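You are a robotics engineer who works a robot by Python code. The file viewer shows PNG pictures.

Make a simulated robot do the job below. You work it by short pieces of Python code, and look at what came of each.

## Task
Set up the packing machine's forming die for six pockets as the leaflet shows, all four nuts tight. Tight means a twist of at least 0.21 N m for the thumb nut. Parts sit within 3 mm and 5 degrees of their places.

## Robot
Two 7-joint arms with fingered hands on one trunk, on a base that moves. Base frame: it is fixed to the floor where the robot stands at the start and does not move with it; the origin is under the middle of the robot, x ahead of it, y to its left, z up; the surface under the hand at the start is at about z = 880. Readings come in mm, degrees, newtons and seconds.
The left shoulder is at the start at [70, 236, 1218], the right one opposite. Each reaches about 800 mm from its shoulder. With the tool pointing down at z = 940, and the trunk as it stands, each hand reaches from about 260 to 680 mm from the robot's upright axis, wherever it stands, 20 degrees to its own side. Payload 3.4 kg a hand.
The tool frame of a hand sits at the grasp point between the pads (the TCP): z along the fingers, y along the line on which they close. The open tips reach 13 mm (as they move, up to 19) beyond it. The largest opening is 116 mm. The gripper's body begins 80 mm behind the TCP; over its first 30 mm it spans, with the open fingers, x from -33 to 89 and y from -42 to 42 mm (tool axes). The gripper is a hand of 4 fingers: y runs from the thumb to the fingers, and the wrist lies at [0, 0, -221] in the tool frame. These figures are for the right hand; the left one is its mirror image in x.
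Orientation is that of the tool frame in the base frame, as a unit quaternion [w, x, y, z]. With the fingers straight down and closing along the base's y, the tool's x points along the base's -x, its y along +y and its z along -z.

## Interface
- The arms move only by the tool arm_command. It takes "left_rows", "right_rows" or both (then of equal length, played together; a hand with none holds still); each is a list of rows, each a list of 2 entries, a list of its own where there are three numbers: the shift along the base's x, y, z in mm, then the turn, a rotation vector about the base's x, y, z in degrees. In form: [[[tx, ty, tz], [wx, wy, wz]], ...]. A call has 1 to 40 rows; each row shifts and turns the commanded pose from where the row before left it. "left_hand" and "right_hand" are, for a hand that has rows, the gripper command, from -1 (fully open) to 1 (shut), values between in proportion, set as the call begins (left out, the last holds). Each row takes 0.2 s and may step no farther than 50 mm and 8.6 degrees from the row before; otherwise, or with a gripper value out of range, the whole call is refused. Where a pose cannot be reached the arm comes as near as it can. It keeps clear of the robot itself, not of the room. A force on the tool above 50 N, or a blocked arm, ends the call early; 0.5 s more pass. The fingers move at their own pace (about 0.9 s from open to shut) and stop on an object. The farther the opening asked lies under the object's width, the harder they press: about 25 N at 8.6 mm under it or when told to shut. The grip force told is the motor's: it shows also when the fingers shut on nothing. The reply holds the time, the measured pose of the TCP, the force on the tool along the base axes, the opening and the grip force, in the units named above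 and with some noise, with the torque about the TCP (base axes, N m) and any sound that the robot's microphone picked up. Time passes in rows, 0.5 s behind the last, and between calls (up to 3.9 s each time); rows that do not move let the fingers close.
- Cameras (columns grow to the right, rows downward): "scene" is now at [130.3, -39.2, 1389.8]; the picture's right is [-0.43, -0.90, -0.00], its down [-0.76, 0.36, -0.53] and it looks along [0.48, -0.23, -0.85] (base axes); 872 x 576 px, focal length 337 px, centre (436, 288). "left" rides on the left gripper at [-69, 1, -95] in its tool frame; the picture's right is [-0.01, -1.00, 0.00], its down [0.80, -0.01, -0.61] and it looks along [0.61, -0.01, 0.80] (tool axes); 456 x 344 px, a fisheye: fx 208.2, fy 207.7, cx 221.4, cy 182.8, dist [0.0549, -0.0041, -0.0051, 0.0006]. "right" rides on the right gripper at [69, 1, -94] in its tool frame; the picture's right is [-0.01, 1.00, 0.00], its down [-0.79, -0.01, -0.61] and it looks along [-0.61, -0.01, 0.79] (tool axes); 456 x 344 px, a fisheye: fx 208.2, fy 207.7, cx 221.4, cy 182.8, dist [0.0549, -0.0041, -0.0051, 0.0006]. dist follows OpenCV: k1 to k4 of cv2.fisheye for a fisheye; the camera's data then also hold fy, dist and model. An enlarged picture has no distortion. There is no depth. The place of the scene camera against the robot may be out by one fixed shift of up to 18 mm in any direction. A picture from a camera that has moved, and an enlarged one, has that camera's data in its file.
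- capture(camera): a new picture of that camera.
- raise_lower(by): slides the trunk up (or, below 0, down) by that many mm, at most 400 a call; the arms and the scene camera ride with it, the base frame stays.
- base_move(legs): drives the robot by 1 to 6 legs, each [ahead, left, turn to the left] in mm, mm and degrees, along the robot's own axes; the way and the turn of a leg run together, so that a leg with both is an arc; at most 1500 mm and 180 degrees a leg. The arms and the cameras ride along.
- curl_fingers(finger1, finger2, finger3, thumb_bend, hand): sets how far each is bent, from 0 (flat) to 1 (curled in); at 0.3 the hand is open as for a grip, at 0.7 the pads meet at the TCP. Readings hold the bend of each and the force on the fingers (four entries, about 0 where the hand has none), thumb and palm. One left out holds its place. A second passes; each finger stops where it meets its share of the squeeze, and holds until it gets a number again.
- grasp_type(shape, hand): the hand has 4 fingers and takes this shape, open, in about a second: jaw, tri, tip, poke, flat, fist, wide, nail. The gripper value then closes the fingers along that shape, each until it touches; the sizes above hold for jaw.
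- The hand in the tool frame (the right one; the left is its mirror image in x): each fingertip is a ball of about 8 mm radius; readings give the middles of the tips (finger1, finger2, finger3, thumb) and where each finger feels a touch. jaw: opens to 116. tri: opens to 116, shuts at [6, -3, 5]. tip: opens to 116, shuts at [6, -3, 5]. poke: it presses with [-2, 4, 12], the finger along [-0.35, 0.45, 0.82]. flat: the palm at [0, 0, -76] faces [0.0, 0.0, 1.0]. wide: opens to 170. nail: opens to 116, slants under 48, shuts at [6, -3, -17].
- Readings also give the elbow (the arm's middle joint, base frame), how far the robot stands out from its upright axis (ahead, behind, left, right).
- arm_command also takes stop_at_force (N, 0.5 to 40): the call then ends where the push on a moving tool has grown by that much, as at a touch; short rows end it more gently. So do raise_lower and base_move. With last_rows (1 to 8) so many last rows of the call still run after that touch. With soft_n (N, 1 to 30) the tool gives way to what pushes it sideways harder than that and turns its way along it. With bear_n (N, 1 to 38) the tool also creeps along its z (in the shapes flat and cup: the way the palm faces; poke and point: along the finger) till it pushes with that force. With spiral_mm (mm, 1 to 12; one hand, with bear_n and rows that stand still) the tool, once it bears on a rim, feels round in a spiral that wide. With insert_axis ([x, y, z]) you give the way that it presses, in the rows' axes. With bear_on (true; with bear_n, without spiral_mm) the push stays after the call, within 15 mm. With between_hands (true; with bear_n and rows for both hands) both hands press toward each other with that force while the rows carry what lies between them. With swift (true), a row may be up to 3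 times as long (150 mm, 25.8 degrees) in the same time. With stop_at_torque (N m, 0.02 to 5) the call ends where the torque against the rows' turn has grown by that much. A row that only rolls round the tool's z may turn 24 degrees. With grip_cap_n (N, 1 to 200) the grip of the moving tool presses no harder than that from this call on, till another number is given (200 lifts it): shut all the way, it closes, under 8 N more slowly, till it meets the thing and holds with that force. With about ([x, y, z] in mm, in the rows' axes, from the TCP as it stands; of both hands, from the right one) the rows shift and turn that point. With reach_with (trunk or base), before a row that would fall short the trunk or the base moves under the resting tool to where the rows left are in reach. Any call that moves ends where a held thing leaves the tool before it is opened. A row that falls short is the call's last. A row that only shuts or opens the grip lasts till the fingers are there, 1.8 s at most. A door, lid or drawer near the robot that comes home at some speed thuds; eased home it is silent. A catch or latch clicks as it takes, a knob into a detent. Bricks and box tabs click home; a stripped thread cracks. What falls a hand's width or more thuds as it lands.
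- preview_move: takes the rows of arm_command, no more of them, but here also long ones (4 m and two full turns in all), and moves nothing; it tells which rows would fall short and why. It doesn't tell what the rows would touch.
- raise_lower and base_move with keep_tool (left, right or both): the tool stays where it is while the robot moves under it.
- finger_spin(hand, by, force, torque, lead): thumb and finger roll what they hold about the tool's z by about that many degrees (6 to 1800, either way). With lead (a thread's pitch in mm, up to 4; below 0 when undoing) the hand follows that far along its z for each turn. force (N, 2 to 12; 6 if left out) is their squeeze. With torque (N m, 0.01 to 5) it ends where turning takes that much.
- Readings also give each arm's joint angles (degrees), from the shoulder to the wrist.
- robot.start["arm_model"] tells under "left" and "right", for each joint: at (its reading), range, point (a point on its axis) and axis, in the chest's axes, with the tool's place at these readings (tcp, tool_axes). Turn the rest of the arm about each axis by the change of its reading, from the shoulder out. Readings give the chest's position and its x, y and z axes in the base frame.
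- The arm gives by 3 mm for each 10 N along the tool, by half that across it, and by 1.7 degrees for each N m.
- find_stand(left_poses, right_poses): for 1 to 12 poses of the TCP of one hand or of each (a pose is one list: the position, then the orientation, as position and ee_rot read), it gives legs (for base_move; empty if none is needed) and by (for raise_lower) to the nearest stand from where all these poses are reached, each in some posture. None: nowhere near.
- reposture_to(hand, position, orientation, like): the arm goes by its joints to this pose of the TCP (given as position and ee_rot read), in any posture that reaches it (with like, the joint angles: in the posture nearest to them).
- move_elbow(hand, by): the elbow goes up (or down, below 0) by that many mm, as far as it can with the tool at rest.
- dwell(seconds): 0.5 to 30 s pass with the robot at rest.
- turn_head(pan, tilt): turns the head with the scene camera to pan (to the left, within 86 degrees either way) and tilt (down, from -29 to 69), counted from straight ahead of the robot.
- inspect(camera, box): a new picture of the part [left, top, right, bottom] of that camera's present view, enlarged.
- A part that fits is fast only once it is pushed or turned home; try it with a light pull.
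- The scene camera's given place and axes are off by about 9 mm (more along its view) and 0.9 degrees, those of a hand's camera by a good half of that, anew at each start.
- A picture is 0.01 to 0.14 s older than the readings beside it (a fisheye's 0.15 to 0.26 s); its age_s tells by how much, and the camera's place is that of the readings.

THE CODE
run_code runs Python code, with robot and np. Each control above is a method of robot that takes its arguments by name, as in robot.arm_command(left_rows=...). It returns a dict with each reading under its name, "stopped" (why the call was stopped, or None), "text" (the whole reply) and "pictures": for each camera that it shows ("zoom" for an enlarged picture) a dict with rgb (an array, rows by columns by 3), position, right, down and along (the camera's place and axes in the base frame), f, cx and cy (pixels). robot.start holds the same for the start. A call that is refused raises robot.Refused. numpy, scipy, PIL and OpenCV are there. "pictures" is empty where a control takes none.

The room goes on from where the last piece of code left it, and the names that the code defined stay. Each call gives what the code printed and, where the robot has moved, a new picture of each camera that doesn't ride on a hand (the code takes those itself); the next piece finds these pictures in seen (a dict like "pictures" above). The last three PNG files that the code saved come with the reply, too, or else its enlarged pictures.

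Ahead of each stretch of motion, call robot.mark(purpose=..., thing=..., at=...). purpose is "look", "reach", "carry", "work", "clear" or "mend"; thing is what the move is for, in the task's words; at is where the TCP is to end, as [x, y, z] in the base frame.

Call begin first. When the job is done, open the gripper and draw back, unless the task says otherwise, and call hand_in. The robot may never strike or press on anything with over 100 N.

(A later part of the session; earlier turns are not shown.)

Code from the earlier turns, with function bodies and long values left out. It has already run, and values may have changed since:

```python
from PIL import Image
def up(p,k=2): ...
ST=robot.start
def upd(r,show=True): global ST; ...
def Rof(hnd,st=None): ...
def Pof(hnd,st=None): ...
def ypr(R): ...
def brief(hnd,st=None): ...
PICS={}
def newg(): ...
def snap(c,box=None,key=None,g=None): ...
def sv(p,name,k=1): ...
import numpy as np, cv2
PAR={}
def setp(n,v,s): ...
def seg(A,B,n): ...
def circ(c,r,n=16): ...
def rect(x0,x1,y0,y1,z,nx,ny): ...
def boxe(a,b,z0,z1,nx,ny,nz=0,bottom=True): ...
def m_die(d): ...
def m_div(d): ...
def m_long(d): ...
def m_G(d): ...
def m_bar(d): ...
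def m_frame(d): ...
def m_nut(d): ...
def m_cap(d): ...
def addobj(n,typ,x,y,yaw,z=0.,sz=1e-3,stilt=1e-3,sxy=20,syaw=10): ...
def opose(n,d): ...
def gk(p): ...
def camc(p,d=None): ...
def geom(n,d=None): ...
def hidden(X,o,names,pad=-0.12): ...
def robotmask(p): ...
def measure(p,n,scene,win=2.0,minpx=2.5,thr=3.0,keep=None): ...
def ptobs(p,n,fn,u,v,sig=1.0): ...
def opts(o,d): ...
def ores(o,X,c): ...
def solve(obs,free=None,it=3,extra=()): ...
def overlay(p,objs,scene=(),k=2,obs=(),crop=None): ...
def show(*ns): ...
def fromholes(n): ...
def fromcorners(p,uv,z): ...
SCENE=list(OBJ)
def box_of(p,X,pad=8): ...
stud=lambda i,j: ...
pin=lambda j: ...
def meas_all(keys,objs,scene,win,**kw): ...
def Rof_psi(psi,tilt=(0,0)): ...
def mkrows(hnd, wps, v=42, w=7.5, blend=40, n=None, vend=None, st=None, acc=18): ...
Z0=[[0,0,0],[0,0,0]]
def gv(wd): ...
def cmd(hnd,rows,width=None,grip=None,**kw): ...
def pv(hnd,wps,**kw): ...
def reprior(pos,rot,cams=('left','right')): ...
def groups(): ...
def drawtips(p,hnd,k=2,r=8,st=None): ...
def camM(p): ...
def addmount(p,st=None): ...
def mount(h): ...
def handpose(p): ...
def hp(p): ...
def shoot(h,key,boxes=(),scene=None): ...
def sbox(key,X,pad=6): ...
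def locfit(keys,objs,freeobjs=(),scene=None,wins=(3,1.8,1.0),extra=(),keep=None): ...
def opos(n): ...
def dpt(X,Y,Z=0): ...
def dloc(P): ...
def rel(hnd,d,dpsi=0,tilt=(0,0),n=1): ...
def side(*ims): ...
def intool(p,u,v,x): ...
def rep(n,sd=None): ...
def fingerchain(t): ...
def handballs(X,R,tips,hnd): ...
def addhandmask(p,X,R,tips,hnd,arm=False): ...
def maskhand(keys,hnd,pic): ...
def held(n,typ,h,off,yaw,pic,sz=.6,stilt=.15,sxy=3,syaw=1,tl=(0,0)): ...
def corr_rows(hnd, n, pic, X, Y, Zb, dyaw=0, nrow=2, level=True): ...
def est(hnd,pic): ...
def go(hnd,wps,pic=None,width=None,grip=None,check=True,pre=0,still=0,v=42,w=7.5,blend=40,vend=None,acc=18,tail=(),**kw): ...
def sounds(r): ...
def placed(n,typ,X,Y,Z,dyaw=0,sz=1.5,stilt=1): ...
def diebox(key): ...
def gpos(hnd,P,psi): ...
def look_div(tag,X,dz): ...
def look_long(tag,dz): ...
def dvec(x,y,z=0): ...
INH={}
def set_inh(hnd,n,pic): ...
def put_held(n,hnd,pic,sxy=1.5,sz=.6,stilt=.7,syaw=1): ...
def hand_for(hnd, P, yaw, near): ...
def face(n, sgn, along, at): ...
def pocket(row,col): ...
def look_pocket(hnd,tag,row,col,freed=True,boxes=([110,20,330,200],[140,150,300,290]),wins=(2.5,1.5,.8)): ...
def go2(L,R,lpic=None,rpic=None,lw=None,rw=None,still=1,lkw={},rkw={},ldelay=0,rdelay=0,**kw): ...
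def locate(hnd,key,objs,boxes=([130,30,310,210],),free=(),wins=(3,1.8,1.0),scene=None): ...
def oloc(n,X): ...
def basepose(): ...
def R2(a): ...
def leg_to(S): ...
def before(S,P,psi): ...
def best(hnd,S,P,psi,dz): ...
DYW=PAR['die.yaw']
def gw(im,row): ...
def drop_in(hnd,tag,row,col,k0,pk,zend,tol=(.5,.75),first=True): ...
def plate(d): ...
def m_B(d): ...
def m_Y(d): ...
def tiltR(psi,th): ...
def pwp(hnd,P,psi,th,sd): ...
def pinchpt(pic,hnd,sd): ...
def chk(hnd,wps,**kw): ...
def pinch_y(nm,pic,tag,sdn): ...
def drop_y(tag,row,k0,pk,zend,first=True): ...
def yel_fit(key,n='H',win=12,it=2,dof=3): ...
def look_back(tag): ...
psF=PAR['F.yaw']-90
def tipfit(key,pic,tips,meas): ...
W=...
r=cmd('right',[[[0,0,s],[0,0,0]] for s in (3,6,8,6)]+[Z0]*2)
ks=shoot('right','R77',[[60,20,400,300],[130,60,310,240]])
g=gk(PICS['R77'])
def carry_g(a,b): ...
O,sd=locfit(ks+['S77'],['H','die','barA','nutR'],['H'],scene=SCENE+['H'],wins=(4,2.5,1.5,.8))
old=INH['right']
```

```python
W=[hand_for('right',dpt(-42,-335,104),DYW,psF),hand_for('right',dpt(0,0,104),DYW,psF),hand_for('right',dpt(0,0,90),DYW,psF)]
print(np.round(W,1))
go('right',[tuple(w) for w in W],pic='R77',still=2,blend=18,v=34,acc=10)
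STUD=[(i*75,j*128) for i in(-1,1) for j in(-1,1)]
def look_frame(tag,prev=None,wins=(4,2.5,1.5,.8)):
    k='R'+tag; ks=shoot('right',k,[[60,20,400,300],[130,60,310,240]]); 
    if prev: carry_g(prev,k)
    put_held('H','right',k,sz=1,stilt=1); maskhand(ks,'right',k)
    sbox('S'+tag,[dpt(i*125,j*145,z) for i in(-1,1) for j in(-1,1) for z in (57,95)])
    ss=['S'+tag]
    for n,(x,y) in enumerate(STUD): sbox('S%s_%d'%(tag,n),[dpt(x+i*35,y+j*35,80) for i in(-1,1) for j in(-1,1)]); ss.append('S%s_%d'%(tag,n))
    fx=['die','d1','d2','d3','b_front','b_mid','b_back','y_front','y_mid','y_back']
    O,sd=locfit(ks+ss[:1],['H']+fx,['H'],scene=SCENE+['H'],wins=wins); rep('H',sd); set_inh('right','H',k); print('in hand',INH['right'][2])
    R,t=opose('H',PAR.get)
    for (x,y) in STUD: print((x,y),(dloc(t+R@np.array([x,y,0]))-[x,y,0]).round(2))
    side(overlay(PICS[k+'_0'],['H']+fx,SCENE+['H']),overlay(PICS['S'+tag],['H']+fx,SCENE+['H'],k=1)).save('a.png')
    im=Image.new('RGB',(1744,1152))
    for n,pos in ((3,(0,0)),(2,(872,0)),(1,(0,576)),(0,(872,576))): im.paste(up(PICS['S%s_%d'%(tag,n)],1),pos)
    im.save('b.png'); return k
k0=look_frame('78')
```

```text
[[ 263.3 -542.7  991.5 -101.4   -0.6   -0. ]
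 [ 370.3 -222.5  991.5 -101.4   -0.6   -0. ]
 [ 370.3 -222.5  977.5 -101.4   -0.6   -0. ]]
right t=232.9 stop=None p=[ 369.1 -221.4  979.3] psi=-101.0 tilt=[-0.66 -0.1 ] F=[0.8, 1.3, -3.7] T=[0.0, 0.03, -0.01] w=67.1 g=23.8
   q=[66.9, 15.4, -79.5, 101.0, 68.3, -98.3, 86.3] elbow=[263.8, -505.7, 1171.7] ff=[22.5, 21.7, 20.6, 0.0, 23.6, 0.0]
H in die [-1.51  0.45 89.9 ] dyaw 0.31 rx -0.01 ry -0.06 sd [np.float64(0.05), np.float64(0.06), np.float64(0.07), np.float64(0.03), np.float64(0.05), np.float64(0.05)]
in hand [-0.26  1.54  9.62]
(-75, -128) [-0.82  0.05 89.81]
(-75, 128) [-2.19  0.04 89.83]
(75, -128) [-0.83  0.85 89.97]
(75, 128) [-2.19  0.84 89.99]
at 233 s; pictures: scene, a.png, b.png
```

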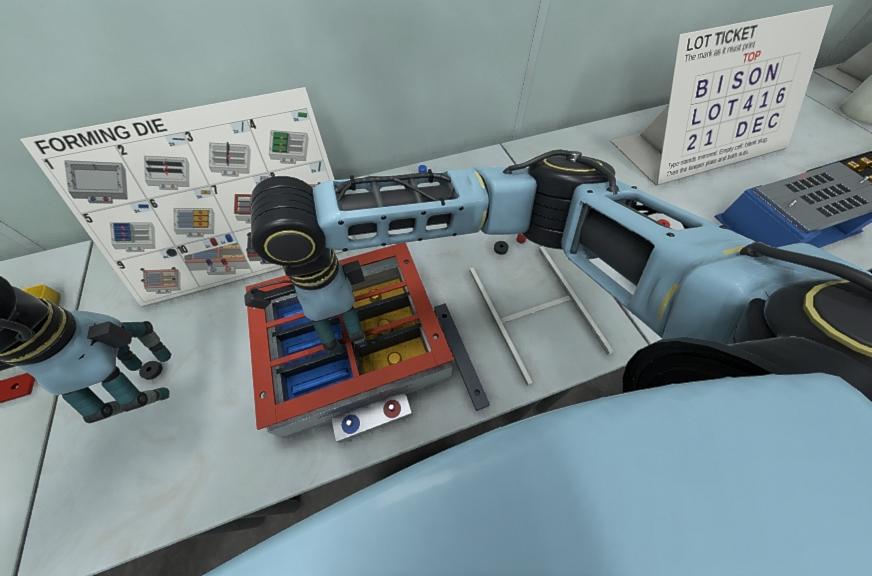

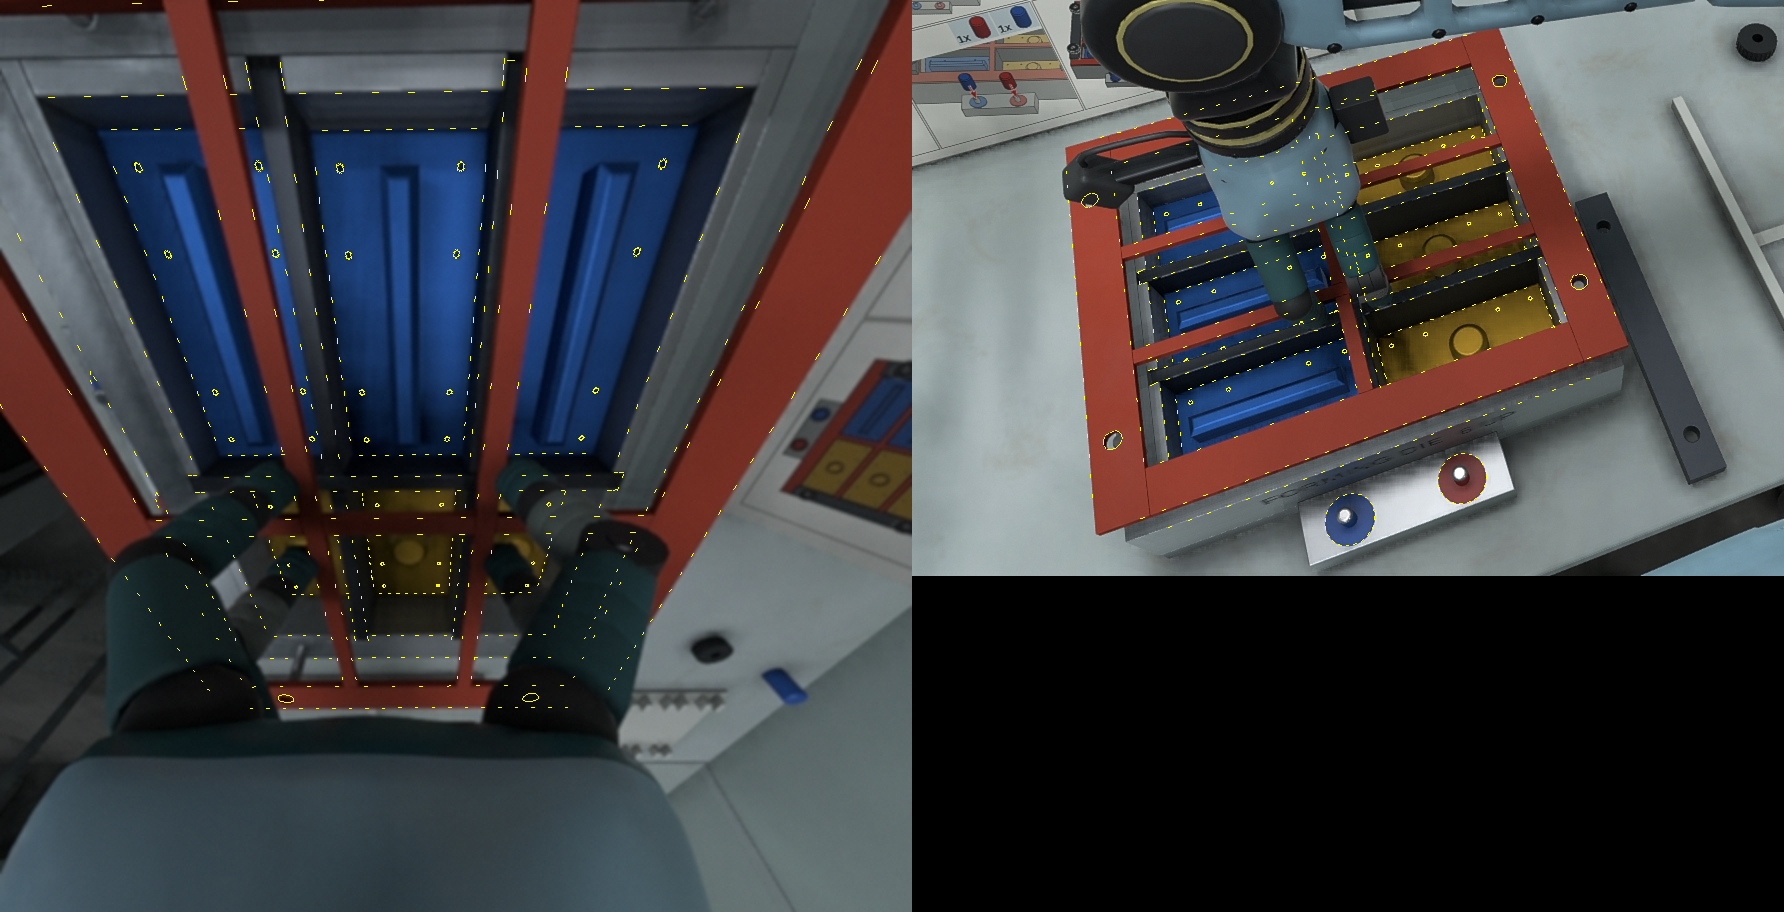

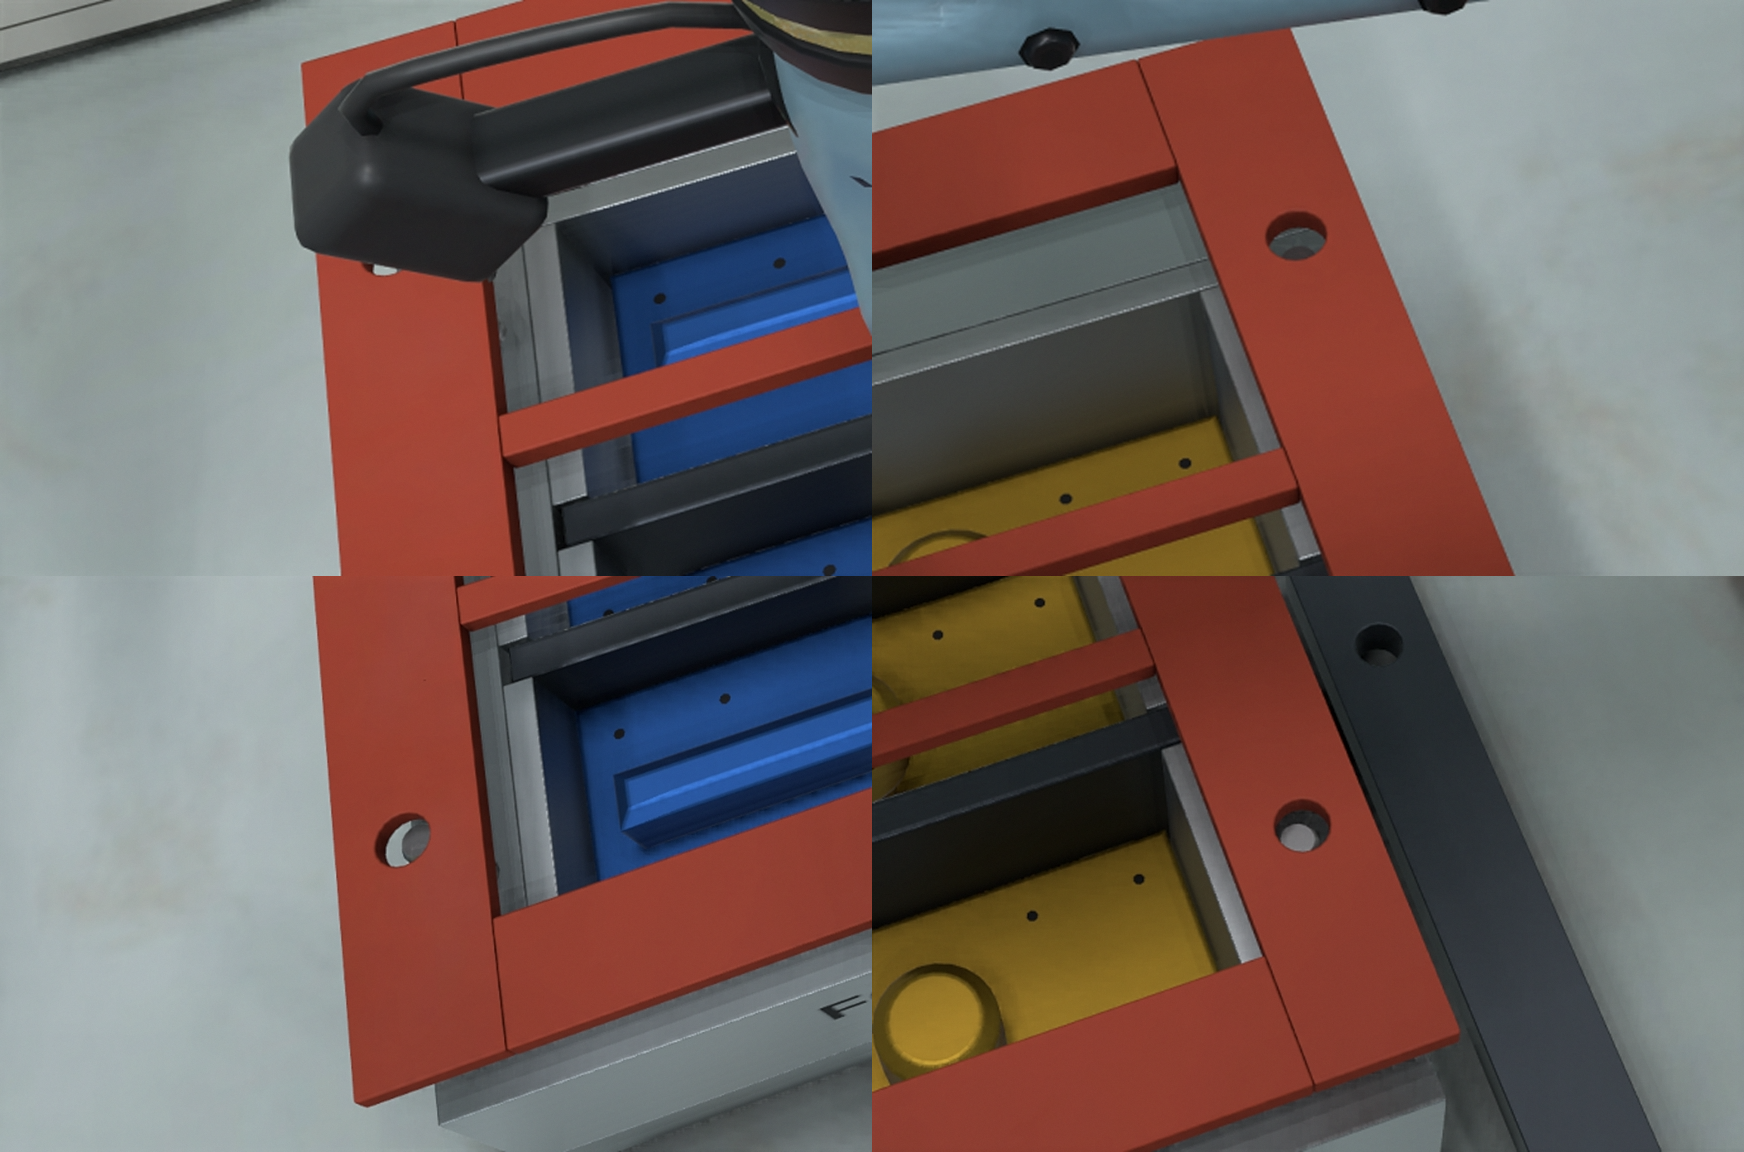

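```python
cmd('right',corr_rows('right','H',k0,0,0,85.6,level=False)+[Z0]*2)
k0=look_frame('79',prev=k0,wins=(3,2,1.2,.8))
```

```text
corr [ 1.39 -0.73 -4.3 ] [ 0.    0.   -0.31]
right t=234.0 stop=None p=[ 370.  -222.1  972.7] psi=-101.4 tilt=[-0.59 -0.19] F=[-0.2, -0.1, -3.5] T=[0.02, 0.0, -0.02] w=67.1 g=23.4
   q=[66.5, 15.4, -79.8, 100.4, 67.9, -97.9, 86.3] elbow=[260.6, -507.2, 1169.2] ff=[22.6, 21.7, 20.7, 0.1, 23.6, 0.1]
H in die [-0.04 -0.4  85.8 ] dyaw -0.16 rx -0.11 ry -0.28 sd [np.float64(0.05), np.float64(0.06), np.float64(0.07), np.float64(0.03), np.float64(0.05), np.float64(0.05)]
in hand [0.34 1.52 9.3 ]
(-75, -128) [-0.39 -0.19 85.52]
(-75, 128) [ 0.31 -0.19 85.29]
(75, -128) [-0.39 -0.6  86.3 ]
(75, 128) [ 0.31 -0.6  86.07]
at 234 s; pictures: scene, a.png, b.png
```

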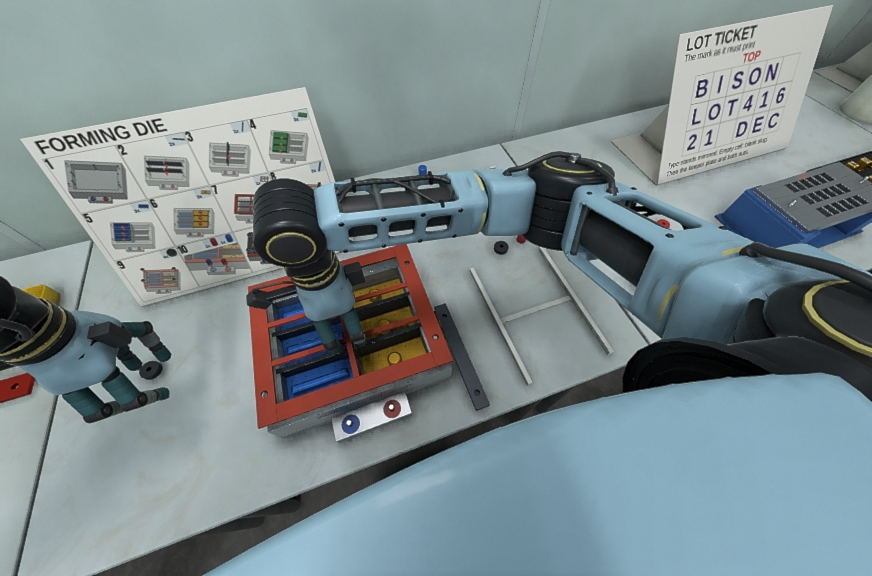

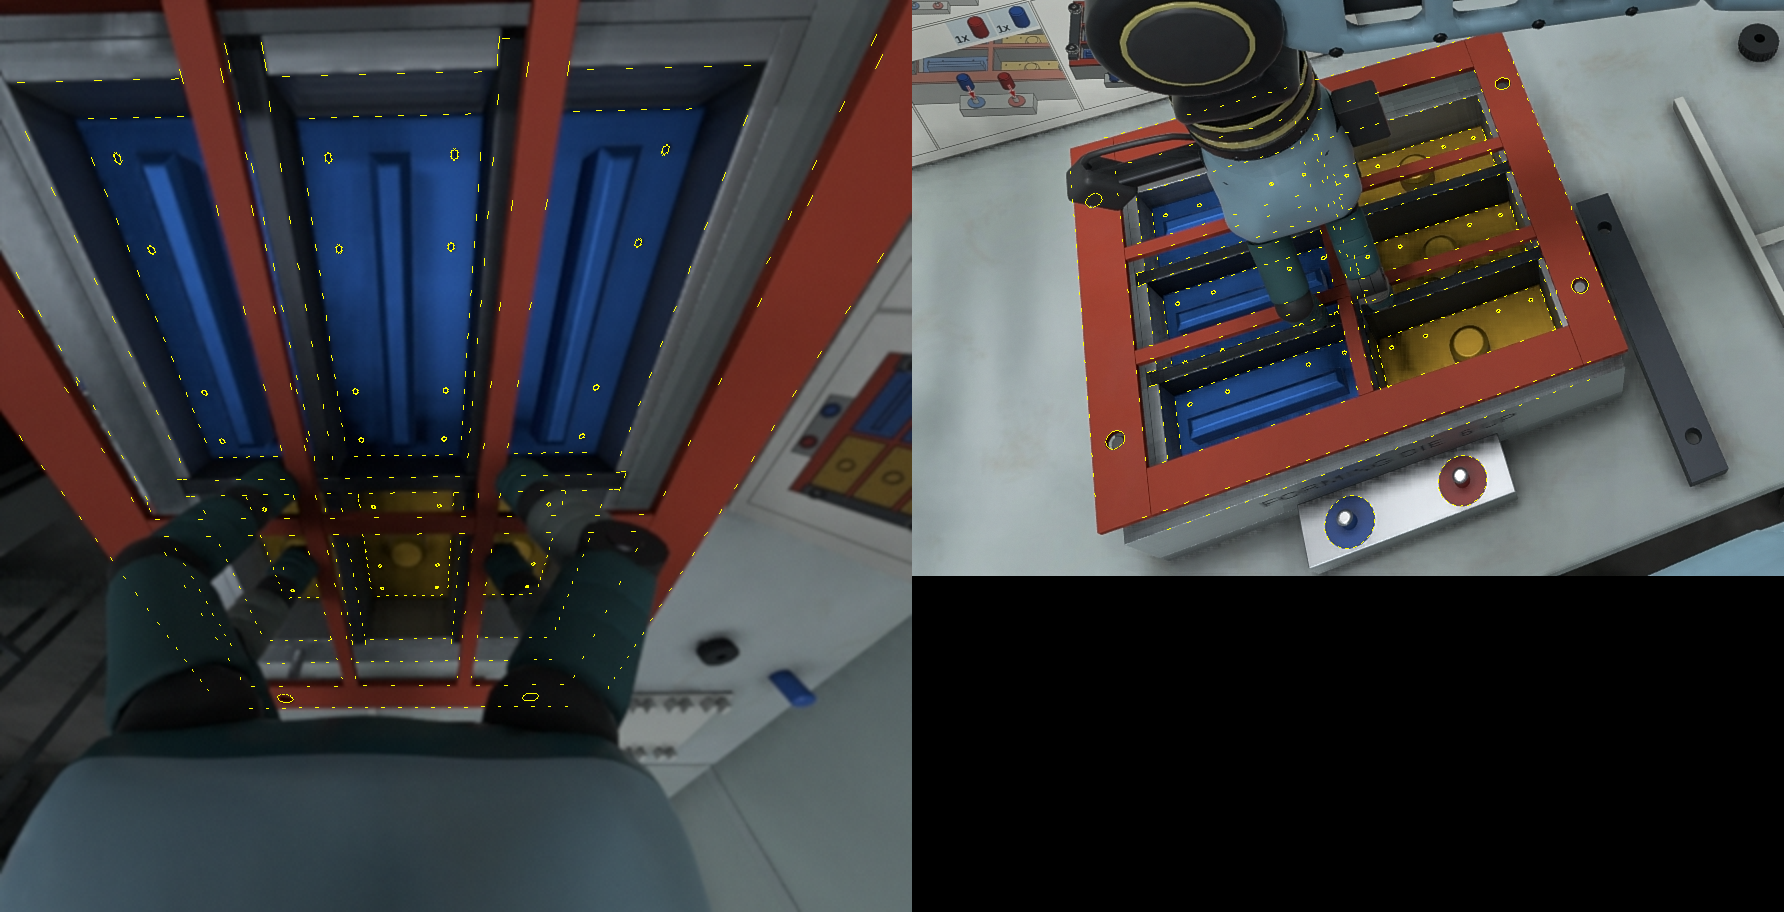

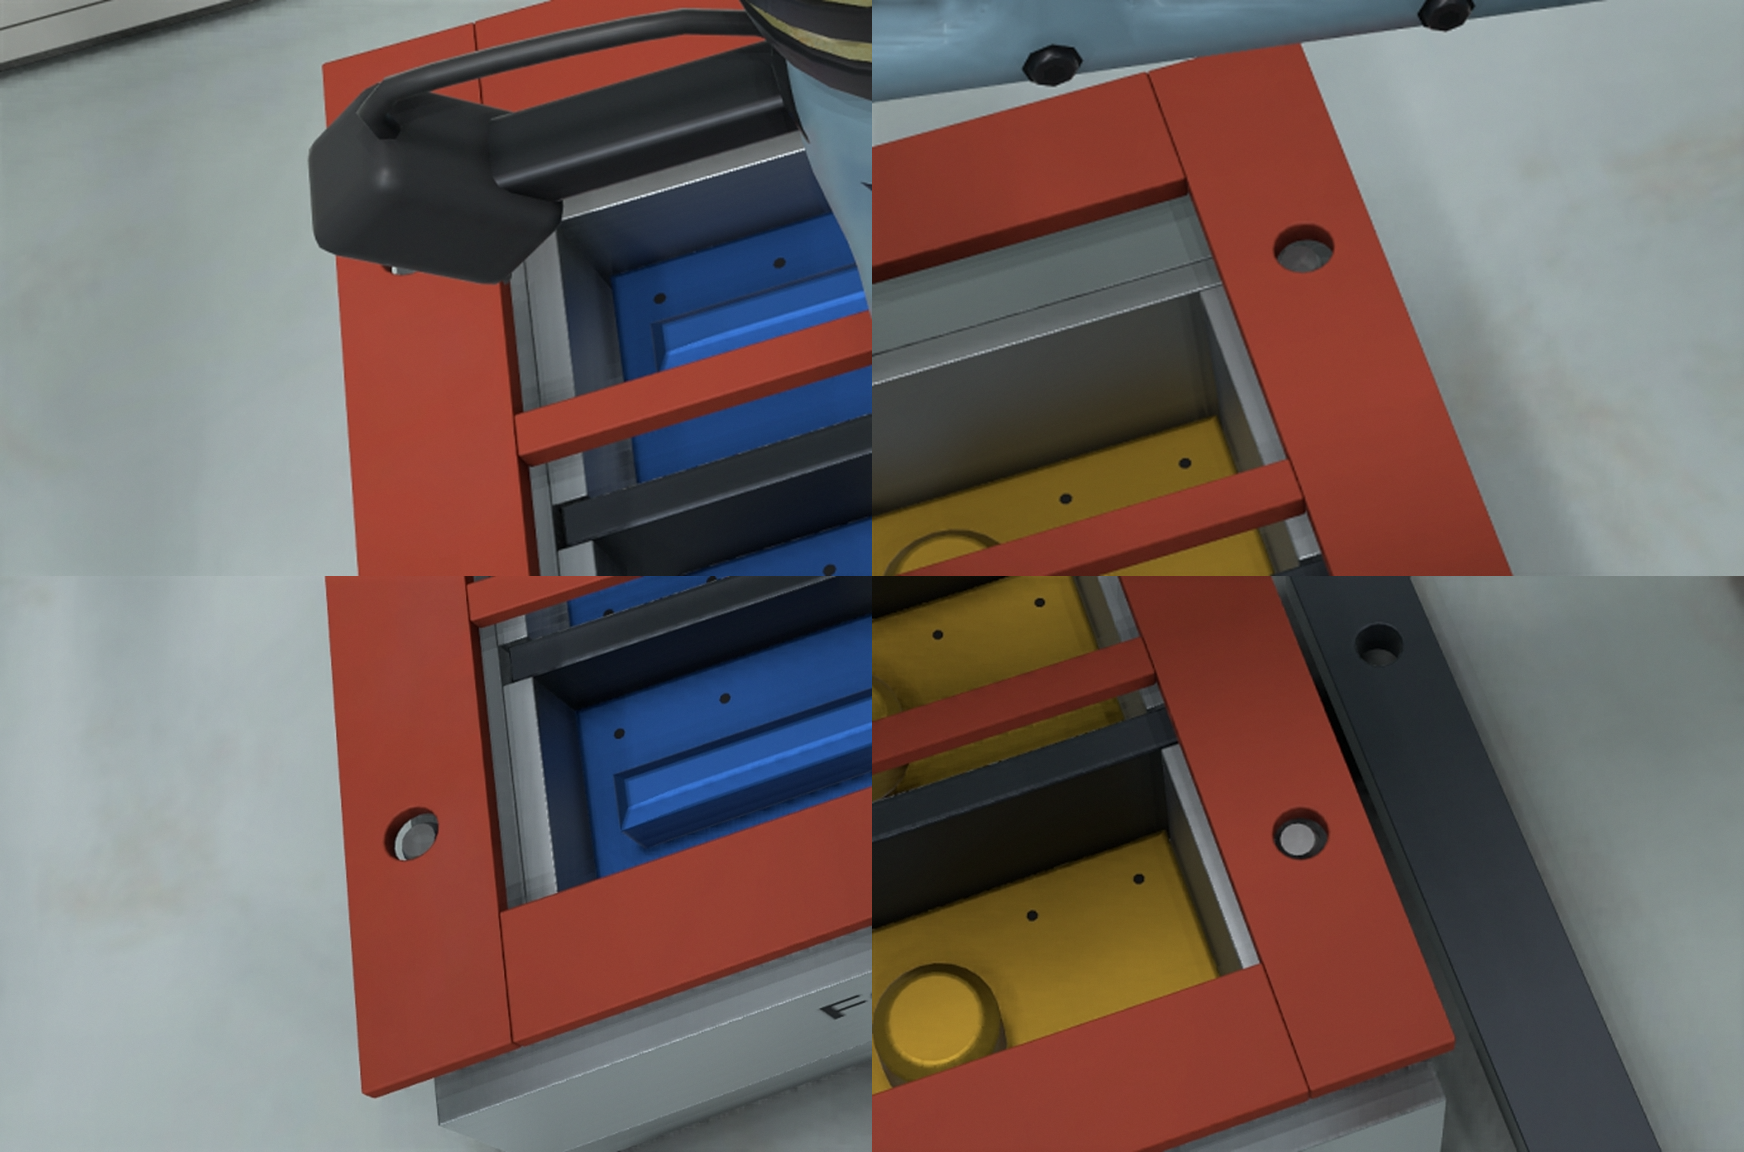

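```python
st=[1,1.2,1.5,2,2.5,3.5,4,4,3.5,2.5,1.5,1]; print(sum(st))
r=cmd('right',rel('right',dvec(0,.35,0),.12)+[[[0,0,-s],[0,0,0]] for s in st],stop_at_force=4)
k0=look_frame('80',prev=k0,wins=(3,2,1.2,.8))
```

```text
28.2
right t=236.8 stop=None p=[ 370.6 -222.3  947.5] psi=-101.4 tilt=[-0.59 -0.19] F=[-0.2, -0.8, -1.2] T=[-0.01, -0.03, -0.01] w=67.1 g=24.3
   q=[64.2, 15.3, -81.8, 98.6, 65.2, -95.0, 85.3] elbow=[258.0, -503.2, 1155.9] ff=[22.5, 21.5, 21.0, 0.1, 23.8, 0.0]
H in die [ 0.09 -0.06 58.1 ] dyaw -0.22 rx -0.06 ry 0.09 sd [np.float64(0.04), np.float64(0.06), np.float64(0.07), np.float64(0.03), np.float64(0.05), np.float64(0.05)]
in hand [0.34 1.66 9.39]
(-75, -128) [-0.4   0.22 58.36]
(-75, 128) [ 0.57  0.22 58.04]
(75, -128) [-0.4  -0.35 58.17]
(75, 128) [ 0.57 -0.35 57.85]
at 237 s; pictures: scene, a.png, b.png
```

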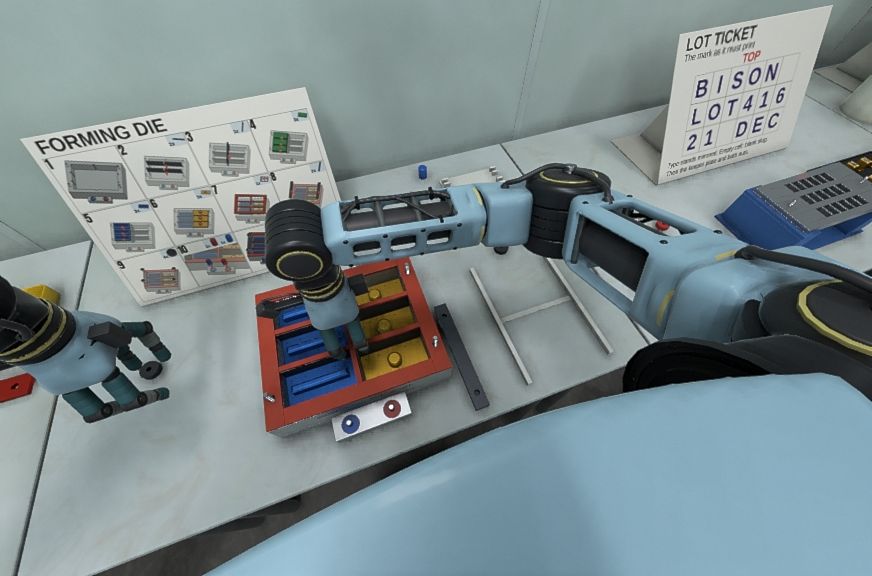

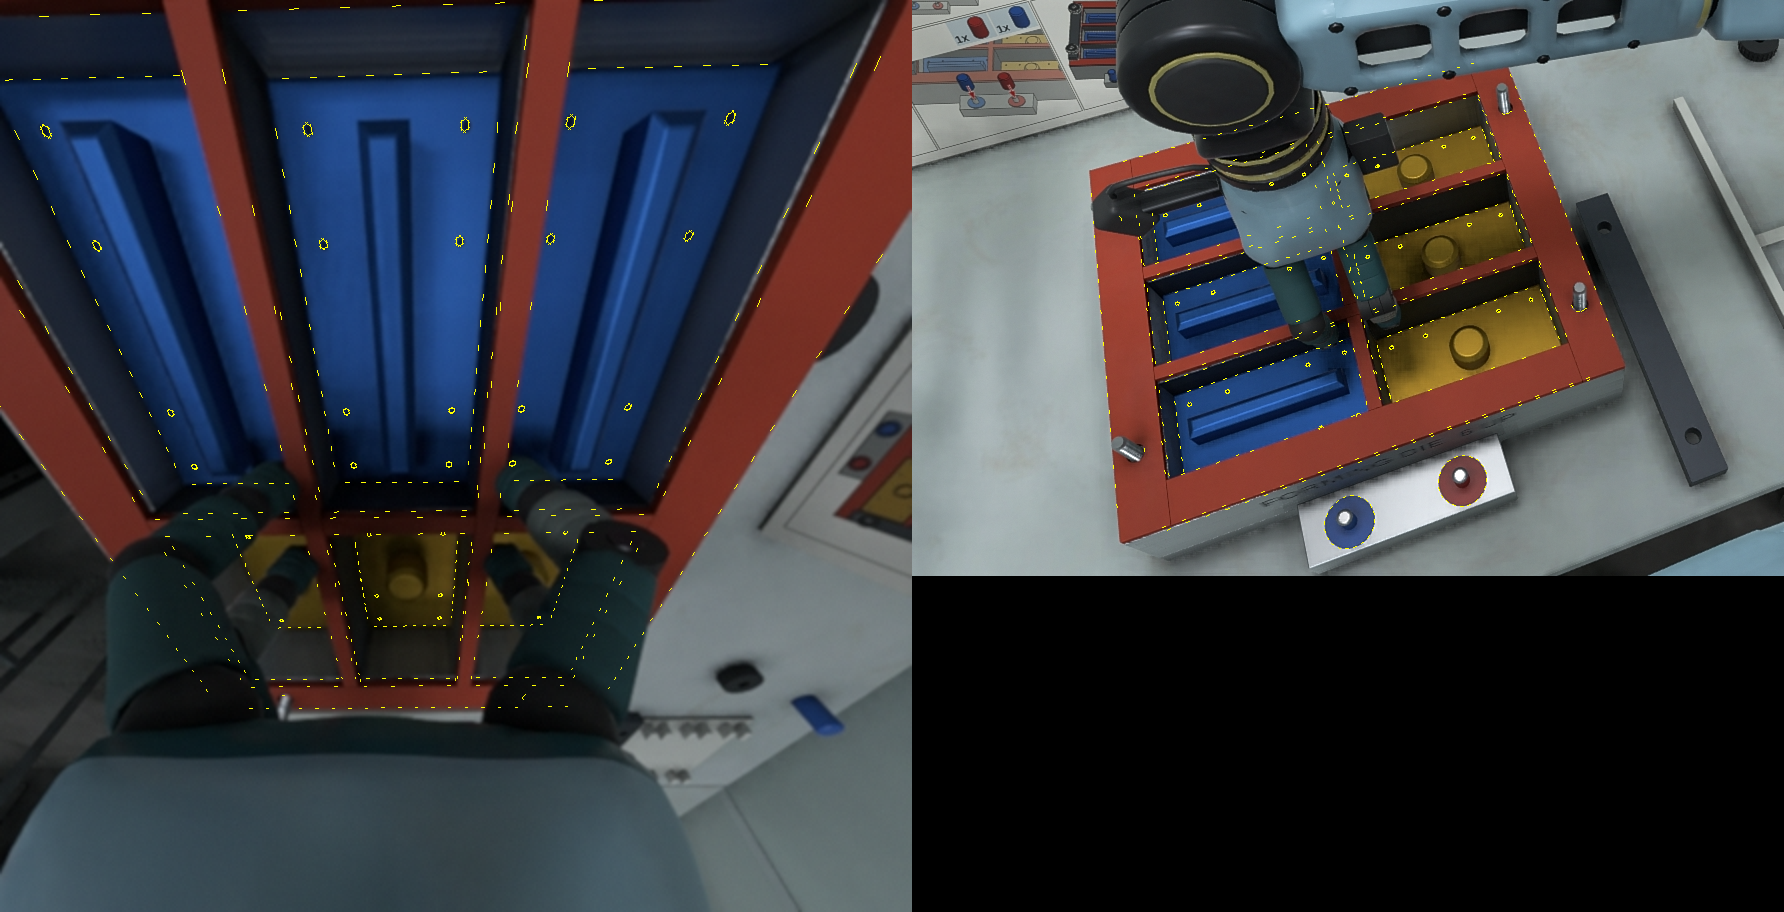

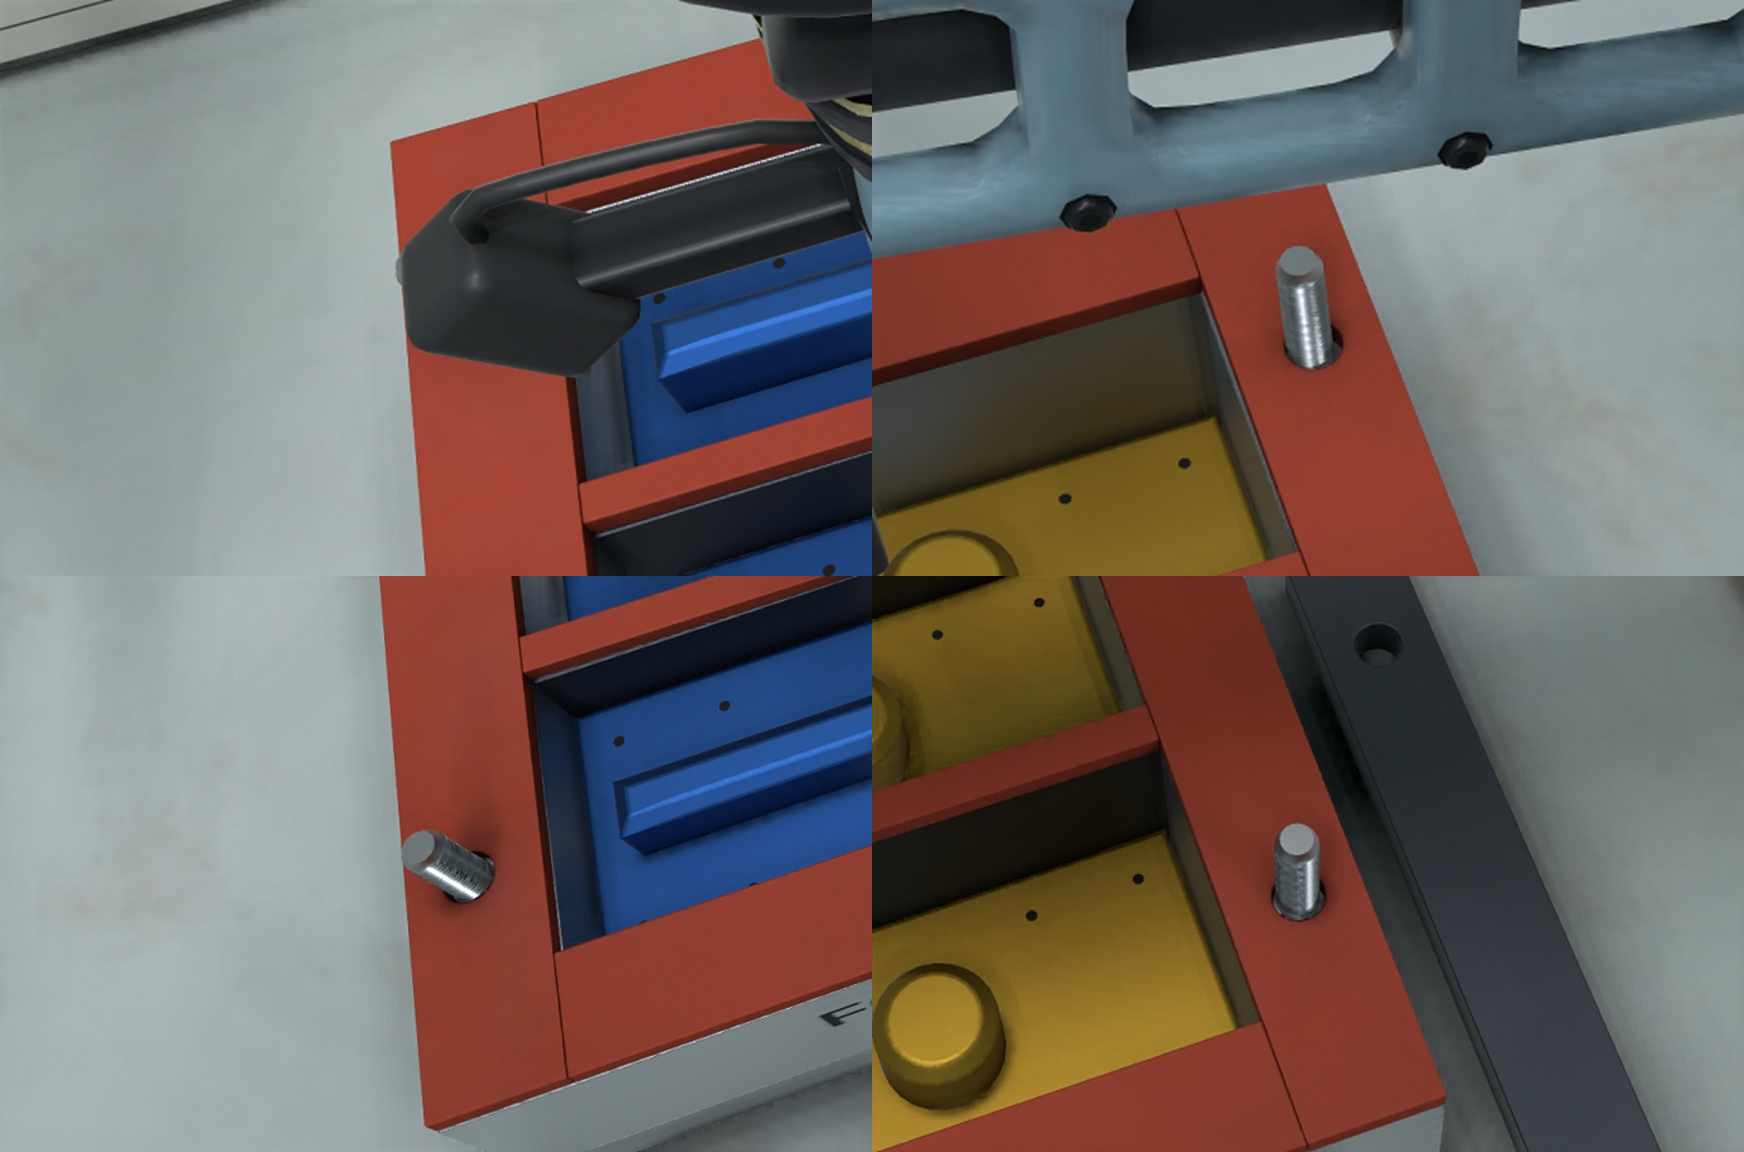

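```python
PB=opos('barB'); psB=PAR['barB.yaw']-180
chk('right',[(*dpt(0,0,112),psF,0,0),(*dpt(120,-250,112),psB,0,0),(*(PB+[0,0,60]),psB,0,0),(*(PB+[0,0,17]),psB,0,0)],blend=25)
for ps in (168.7,-11.3):
    chk('left',[(*dpt(-150,60,125),(ps+79)/2,0,0),(*dpt(-160,-170,110),ps,0,0),(*dpt(-160,-170,17),ps,0,0),(*dpt(-160,-170,115),ps,0,0),(*dpt(-75,128,115),ps,0,0),(*dpt(-75,128,78),ps,0,0)],blend=15,v=49,acc=49,w=8.4)
print(ST['text'][-500:])
```

```text
15 every row is in reach | right fingertips at the last pose, as now bent (base frame): [[551.0, -628.0, 889.0], [542.0, -665.0, 889.0], [461.0, -644.0, 888.0], [470.0, -607.0, 889.0]]
22 left hand would fall short: row 9, 10, 11 (row 9: joint 6, 7 at its end (1 is at the shoulder); short by 11.0 mm and 2.0 degrees; another posture of the arm reaches the last pose; with reach_with the robot looks for a place from which the rows are in reach) | left fingertips at the last pose, as now bent (base frame): [[299.0, -106.0, 951.0], [336.0, -114.0, 951.0], [346.0, -61.0, 951.0], [309.0, -53.0, 951.0]]
22 left hand would fall short: row 18, 19, 20, 21 (row 18: the arm would meet the other arm; short by 14.0 mm and 0.0 degrees; another posture of the arm reaches the last pose; with reach_with the robot looks for a place from which the rows are in reach) | left fingertips at the last pose, as now bent (base frame): [[346.0, -60.0, 951.0], [309.0, -53.0, 951.0], [298.0, -106.0, 951.0], [335.0, -113.0, 951.0]]
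.2], [-18.5, -36.8, 4.8], [18.7, -37.1, 2.9]]
right_joint angles: [64.2, 15.3, -81.8, 98.6, 65.2, -95.0, 85.3]
right_elbow: [258.0, -503.2, 1155.9]
right joints allow a turn about the tool's z of: [100.0, -260.0]
trunk travel left (down, up): [-778.0, 162.0]
robot x, y, heading: [-26.2, -192.1, -6.9]
stands out: [464.0, 263.0, 555.0, 336.0]
chest position: [-20.0, -187.9, 1271.1]
chest axes: [[0.993, -0.1183, -0.0026], [0.1183, 0.993, -0.001], [0.0027, 0.0007, 1.0]]
head pan, tilt: [-25.4, 57.7]
at 237 s; pictures: scene
```

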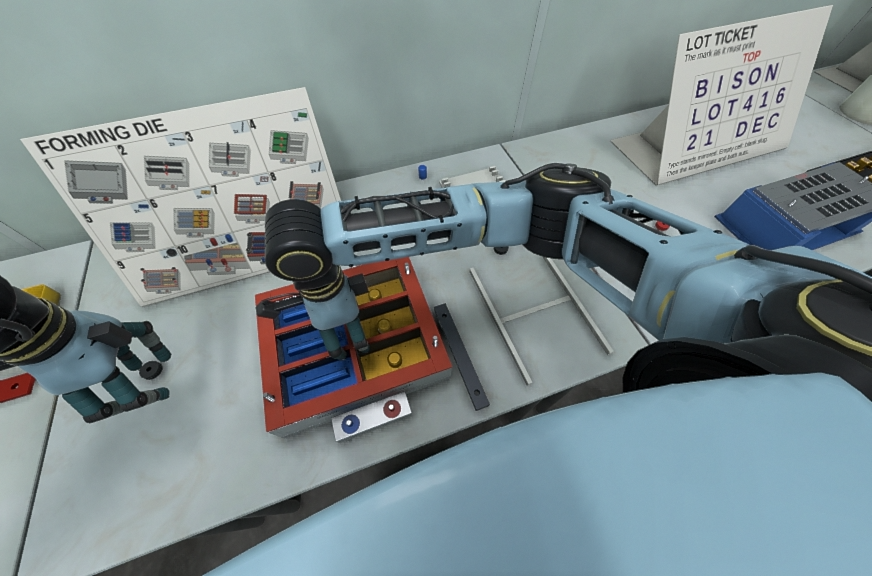

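```python
robot.mark(purpose='clear',thing='red frame',at=[float(v) for v in dpt(0,0,112)])
r=cmd('right',[Z0]*3,width=84)
placed('F','frame',0,0,57.3,sz=1,stilt=.5)
h=locate('right','R81',['die','F','b_front','b_mid','b_back'],boxes=[[60,20,400,300]],wins=(3,2,1.2))
ks=shoot('left','L81',[]); 
robot.mark(purpose='reach',thing='black bars',at=[float(v) for v in PB+[0,0,16]])
r=cmd('right',[[[0,0,s],[0,0,0]] for s in (8,16,14)])
Rw=[(*dpt(15,-30,116),psF,0,0),(*dpt(120,-220,116),psB,0,0),(*gpos('right',PB+[0,0,90],psB),psB,0,0),(*gpos('right',PB+[0,0,58],psB),psB,0,0)]
Lw=[(*dpt(-90,150,135),DYW+60,0,0),(*dpt(-162,-60,125),DYW+8,0,0),(*gpos('left',dpt(-162,-170,108),DYW),DYW,0,0),(*gpos('left',dpt(-162,-170,82),DYW),DYW,0,0)]
go2(Lw,Rw,still=2,lkw=dict(blend=30),rkw=dict(blend=25),ldelay=4,rw=44,lw=40)
h=locate('right','R82',['barB'],boxes=[[60,20,400,300],[130,60,310,240]],wins=(6,4,2.5,1.5,.8)); print(h,oloc('barB',h[:3]))
h=locate('left','L82',['barA','die','F'],boxes=[[60,20,400,300],[130,60,310,240]],wins=(6,4,2.5,1.5,.8)); print(h,dloc(h[:3]),oloc('barA',h[:3]))
side(overlay(PICS['R82_0'],['barB'],SCENE),overlay(PICS['R82_1'],['barB'],SCENE)).save('a.png')
side(overlay(PICS['L82_0'],['barA','die','F'],SCENE),overlay(PICS['L82_1'],['barA','die','F'],SCENE)).save('b.png')
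```

```text
right t=238.1 stop=None p=[ 372.2 -222.2  945.4] psi=-101.4 tilt=[-0.59 -0.19] F=[0.0, 0.6, -0.7] T=[-0.02, 0.03, -0.02] w=85.1 g=0.1
   q=[64.1, 15.3, -81.9, 98.5, 65.0, -94.8, 85.2] elbow=[258.0, -503.2, 1155.9] ff=[0.1, 0.0, 0.0, 0.0, 0.0, 0.1]
right t=239.2 stop=None p=[ 370.9 -222.8  984.2] psi=-101.4 tilt=[-0.59 -0.19] F=[0.1, -0.6, 0.5] T=[0.01, 0.03, 0.0] w=85.0 g=0.1
   q=[67.7, 15.3, -79.4, 100.7, 69.1, -98.5, 86.6] elbow=[262.2, -507.2, 1171.5] ff=[0.0, 0.0, 0.1, 0.0, 0.0, 0.0]
left t=244.9 stop=None p=[ 179.1 -359.   958.6] psi=-11.1 tilt=[0.01 0.11] F=[-0.3, 0.5, -0.4] T=[-0.01, -0.01, 0.03] w=40.0 g=0.0
   q=[82.5, -15.2, -102.6, 99.3, -98.9, 80.8, 21.6] elbow=[311.6, -90.8, 1236.4] ff=[0.1, 0.0, 0.0, 0.0, 0.0, 0.1]
right t=244.9 stop=None p=[ 504.2 -633.7  935.9] psi=-104.4 tilt=[-0.09 -0.07] F=[-0.7, -0.4, -0.7] T=[0.0, -0.01, -0.03] w=43.9 g=0.0
   q=[66.6, 43.9, -69.0, 56.7, 73.6, -84.1, 18.1] elbow=[199.9, -623.9, 1197.6] ff=[0.1, 0.0, 0.0, 0.1, 0.1, 0.1]
[ 504.69 -634.19  936.52 -104.41   -0.1    -0.02] [ 1.05  1.24 58.09]
[ 179.26 -360.96  959.8   -11.25    0.38    0.48] [-161.54 -173.63   81.38] [-78.2   -3.31  81.38]
at 245 s; pictures: scene, a.png, b.png
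```

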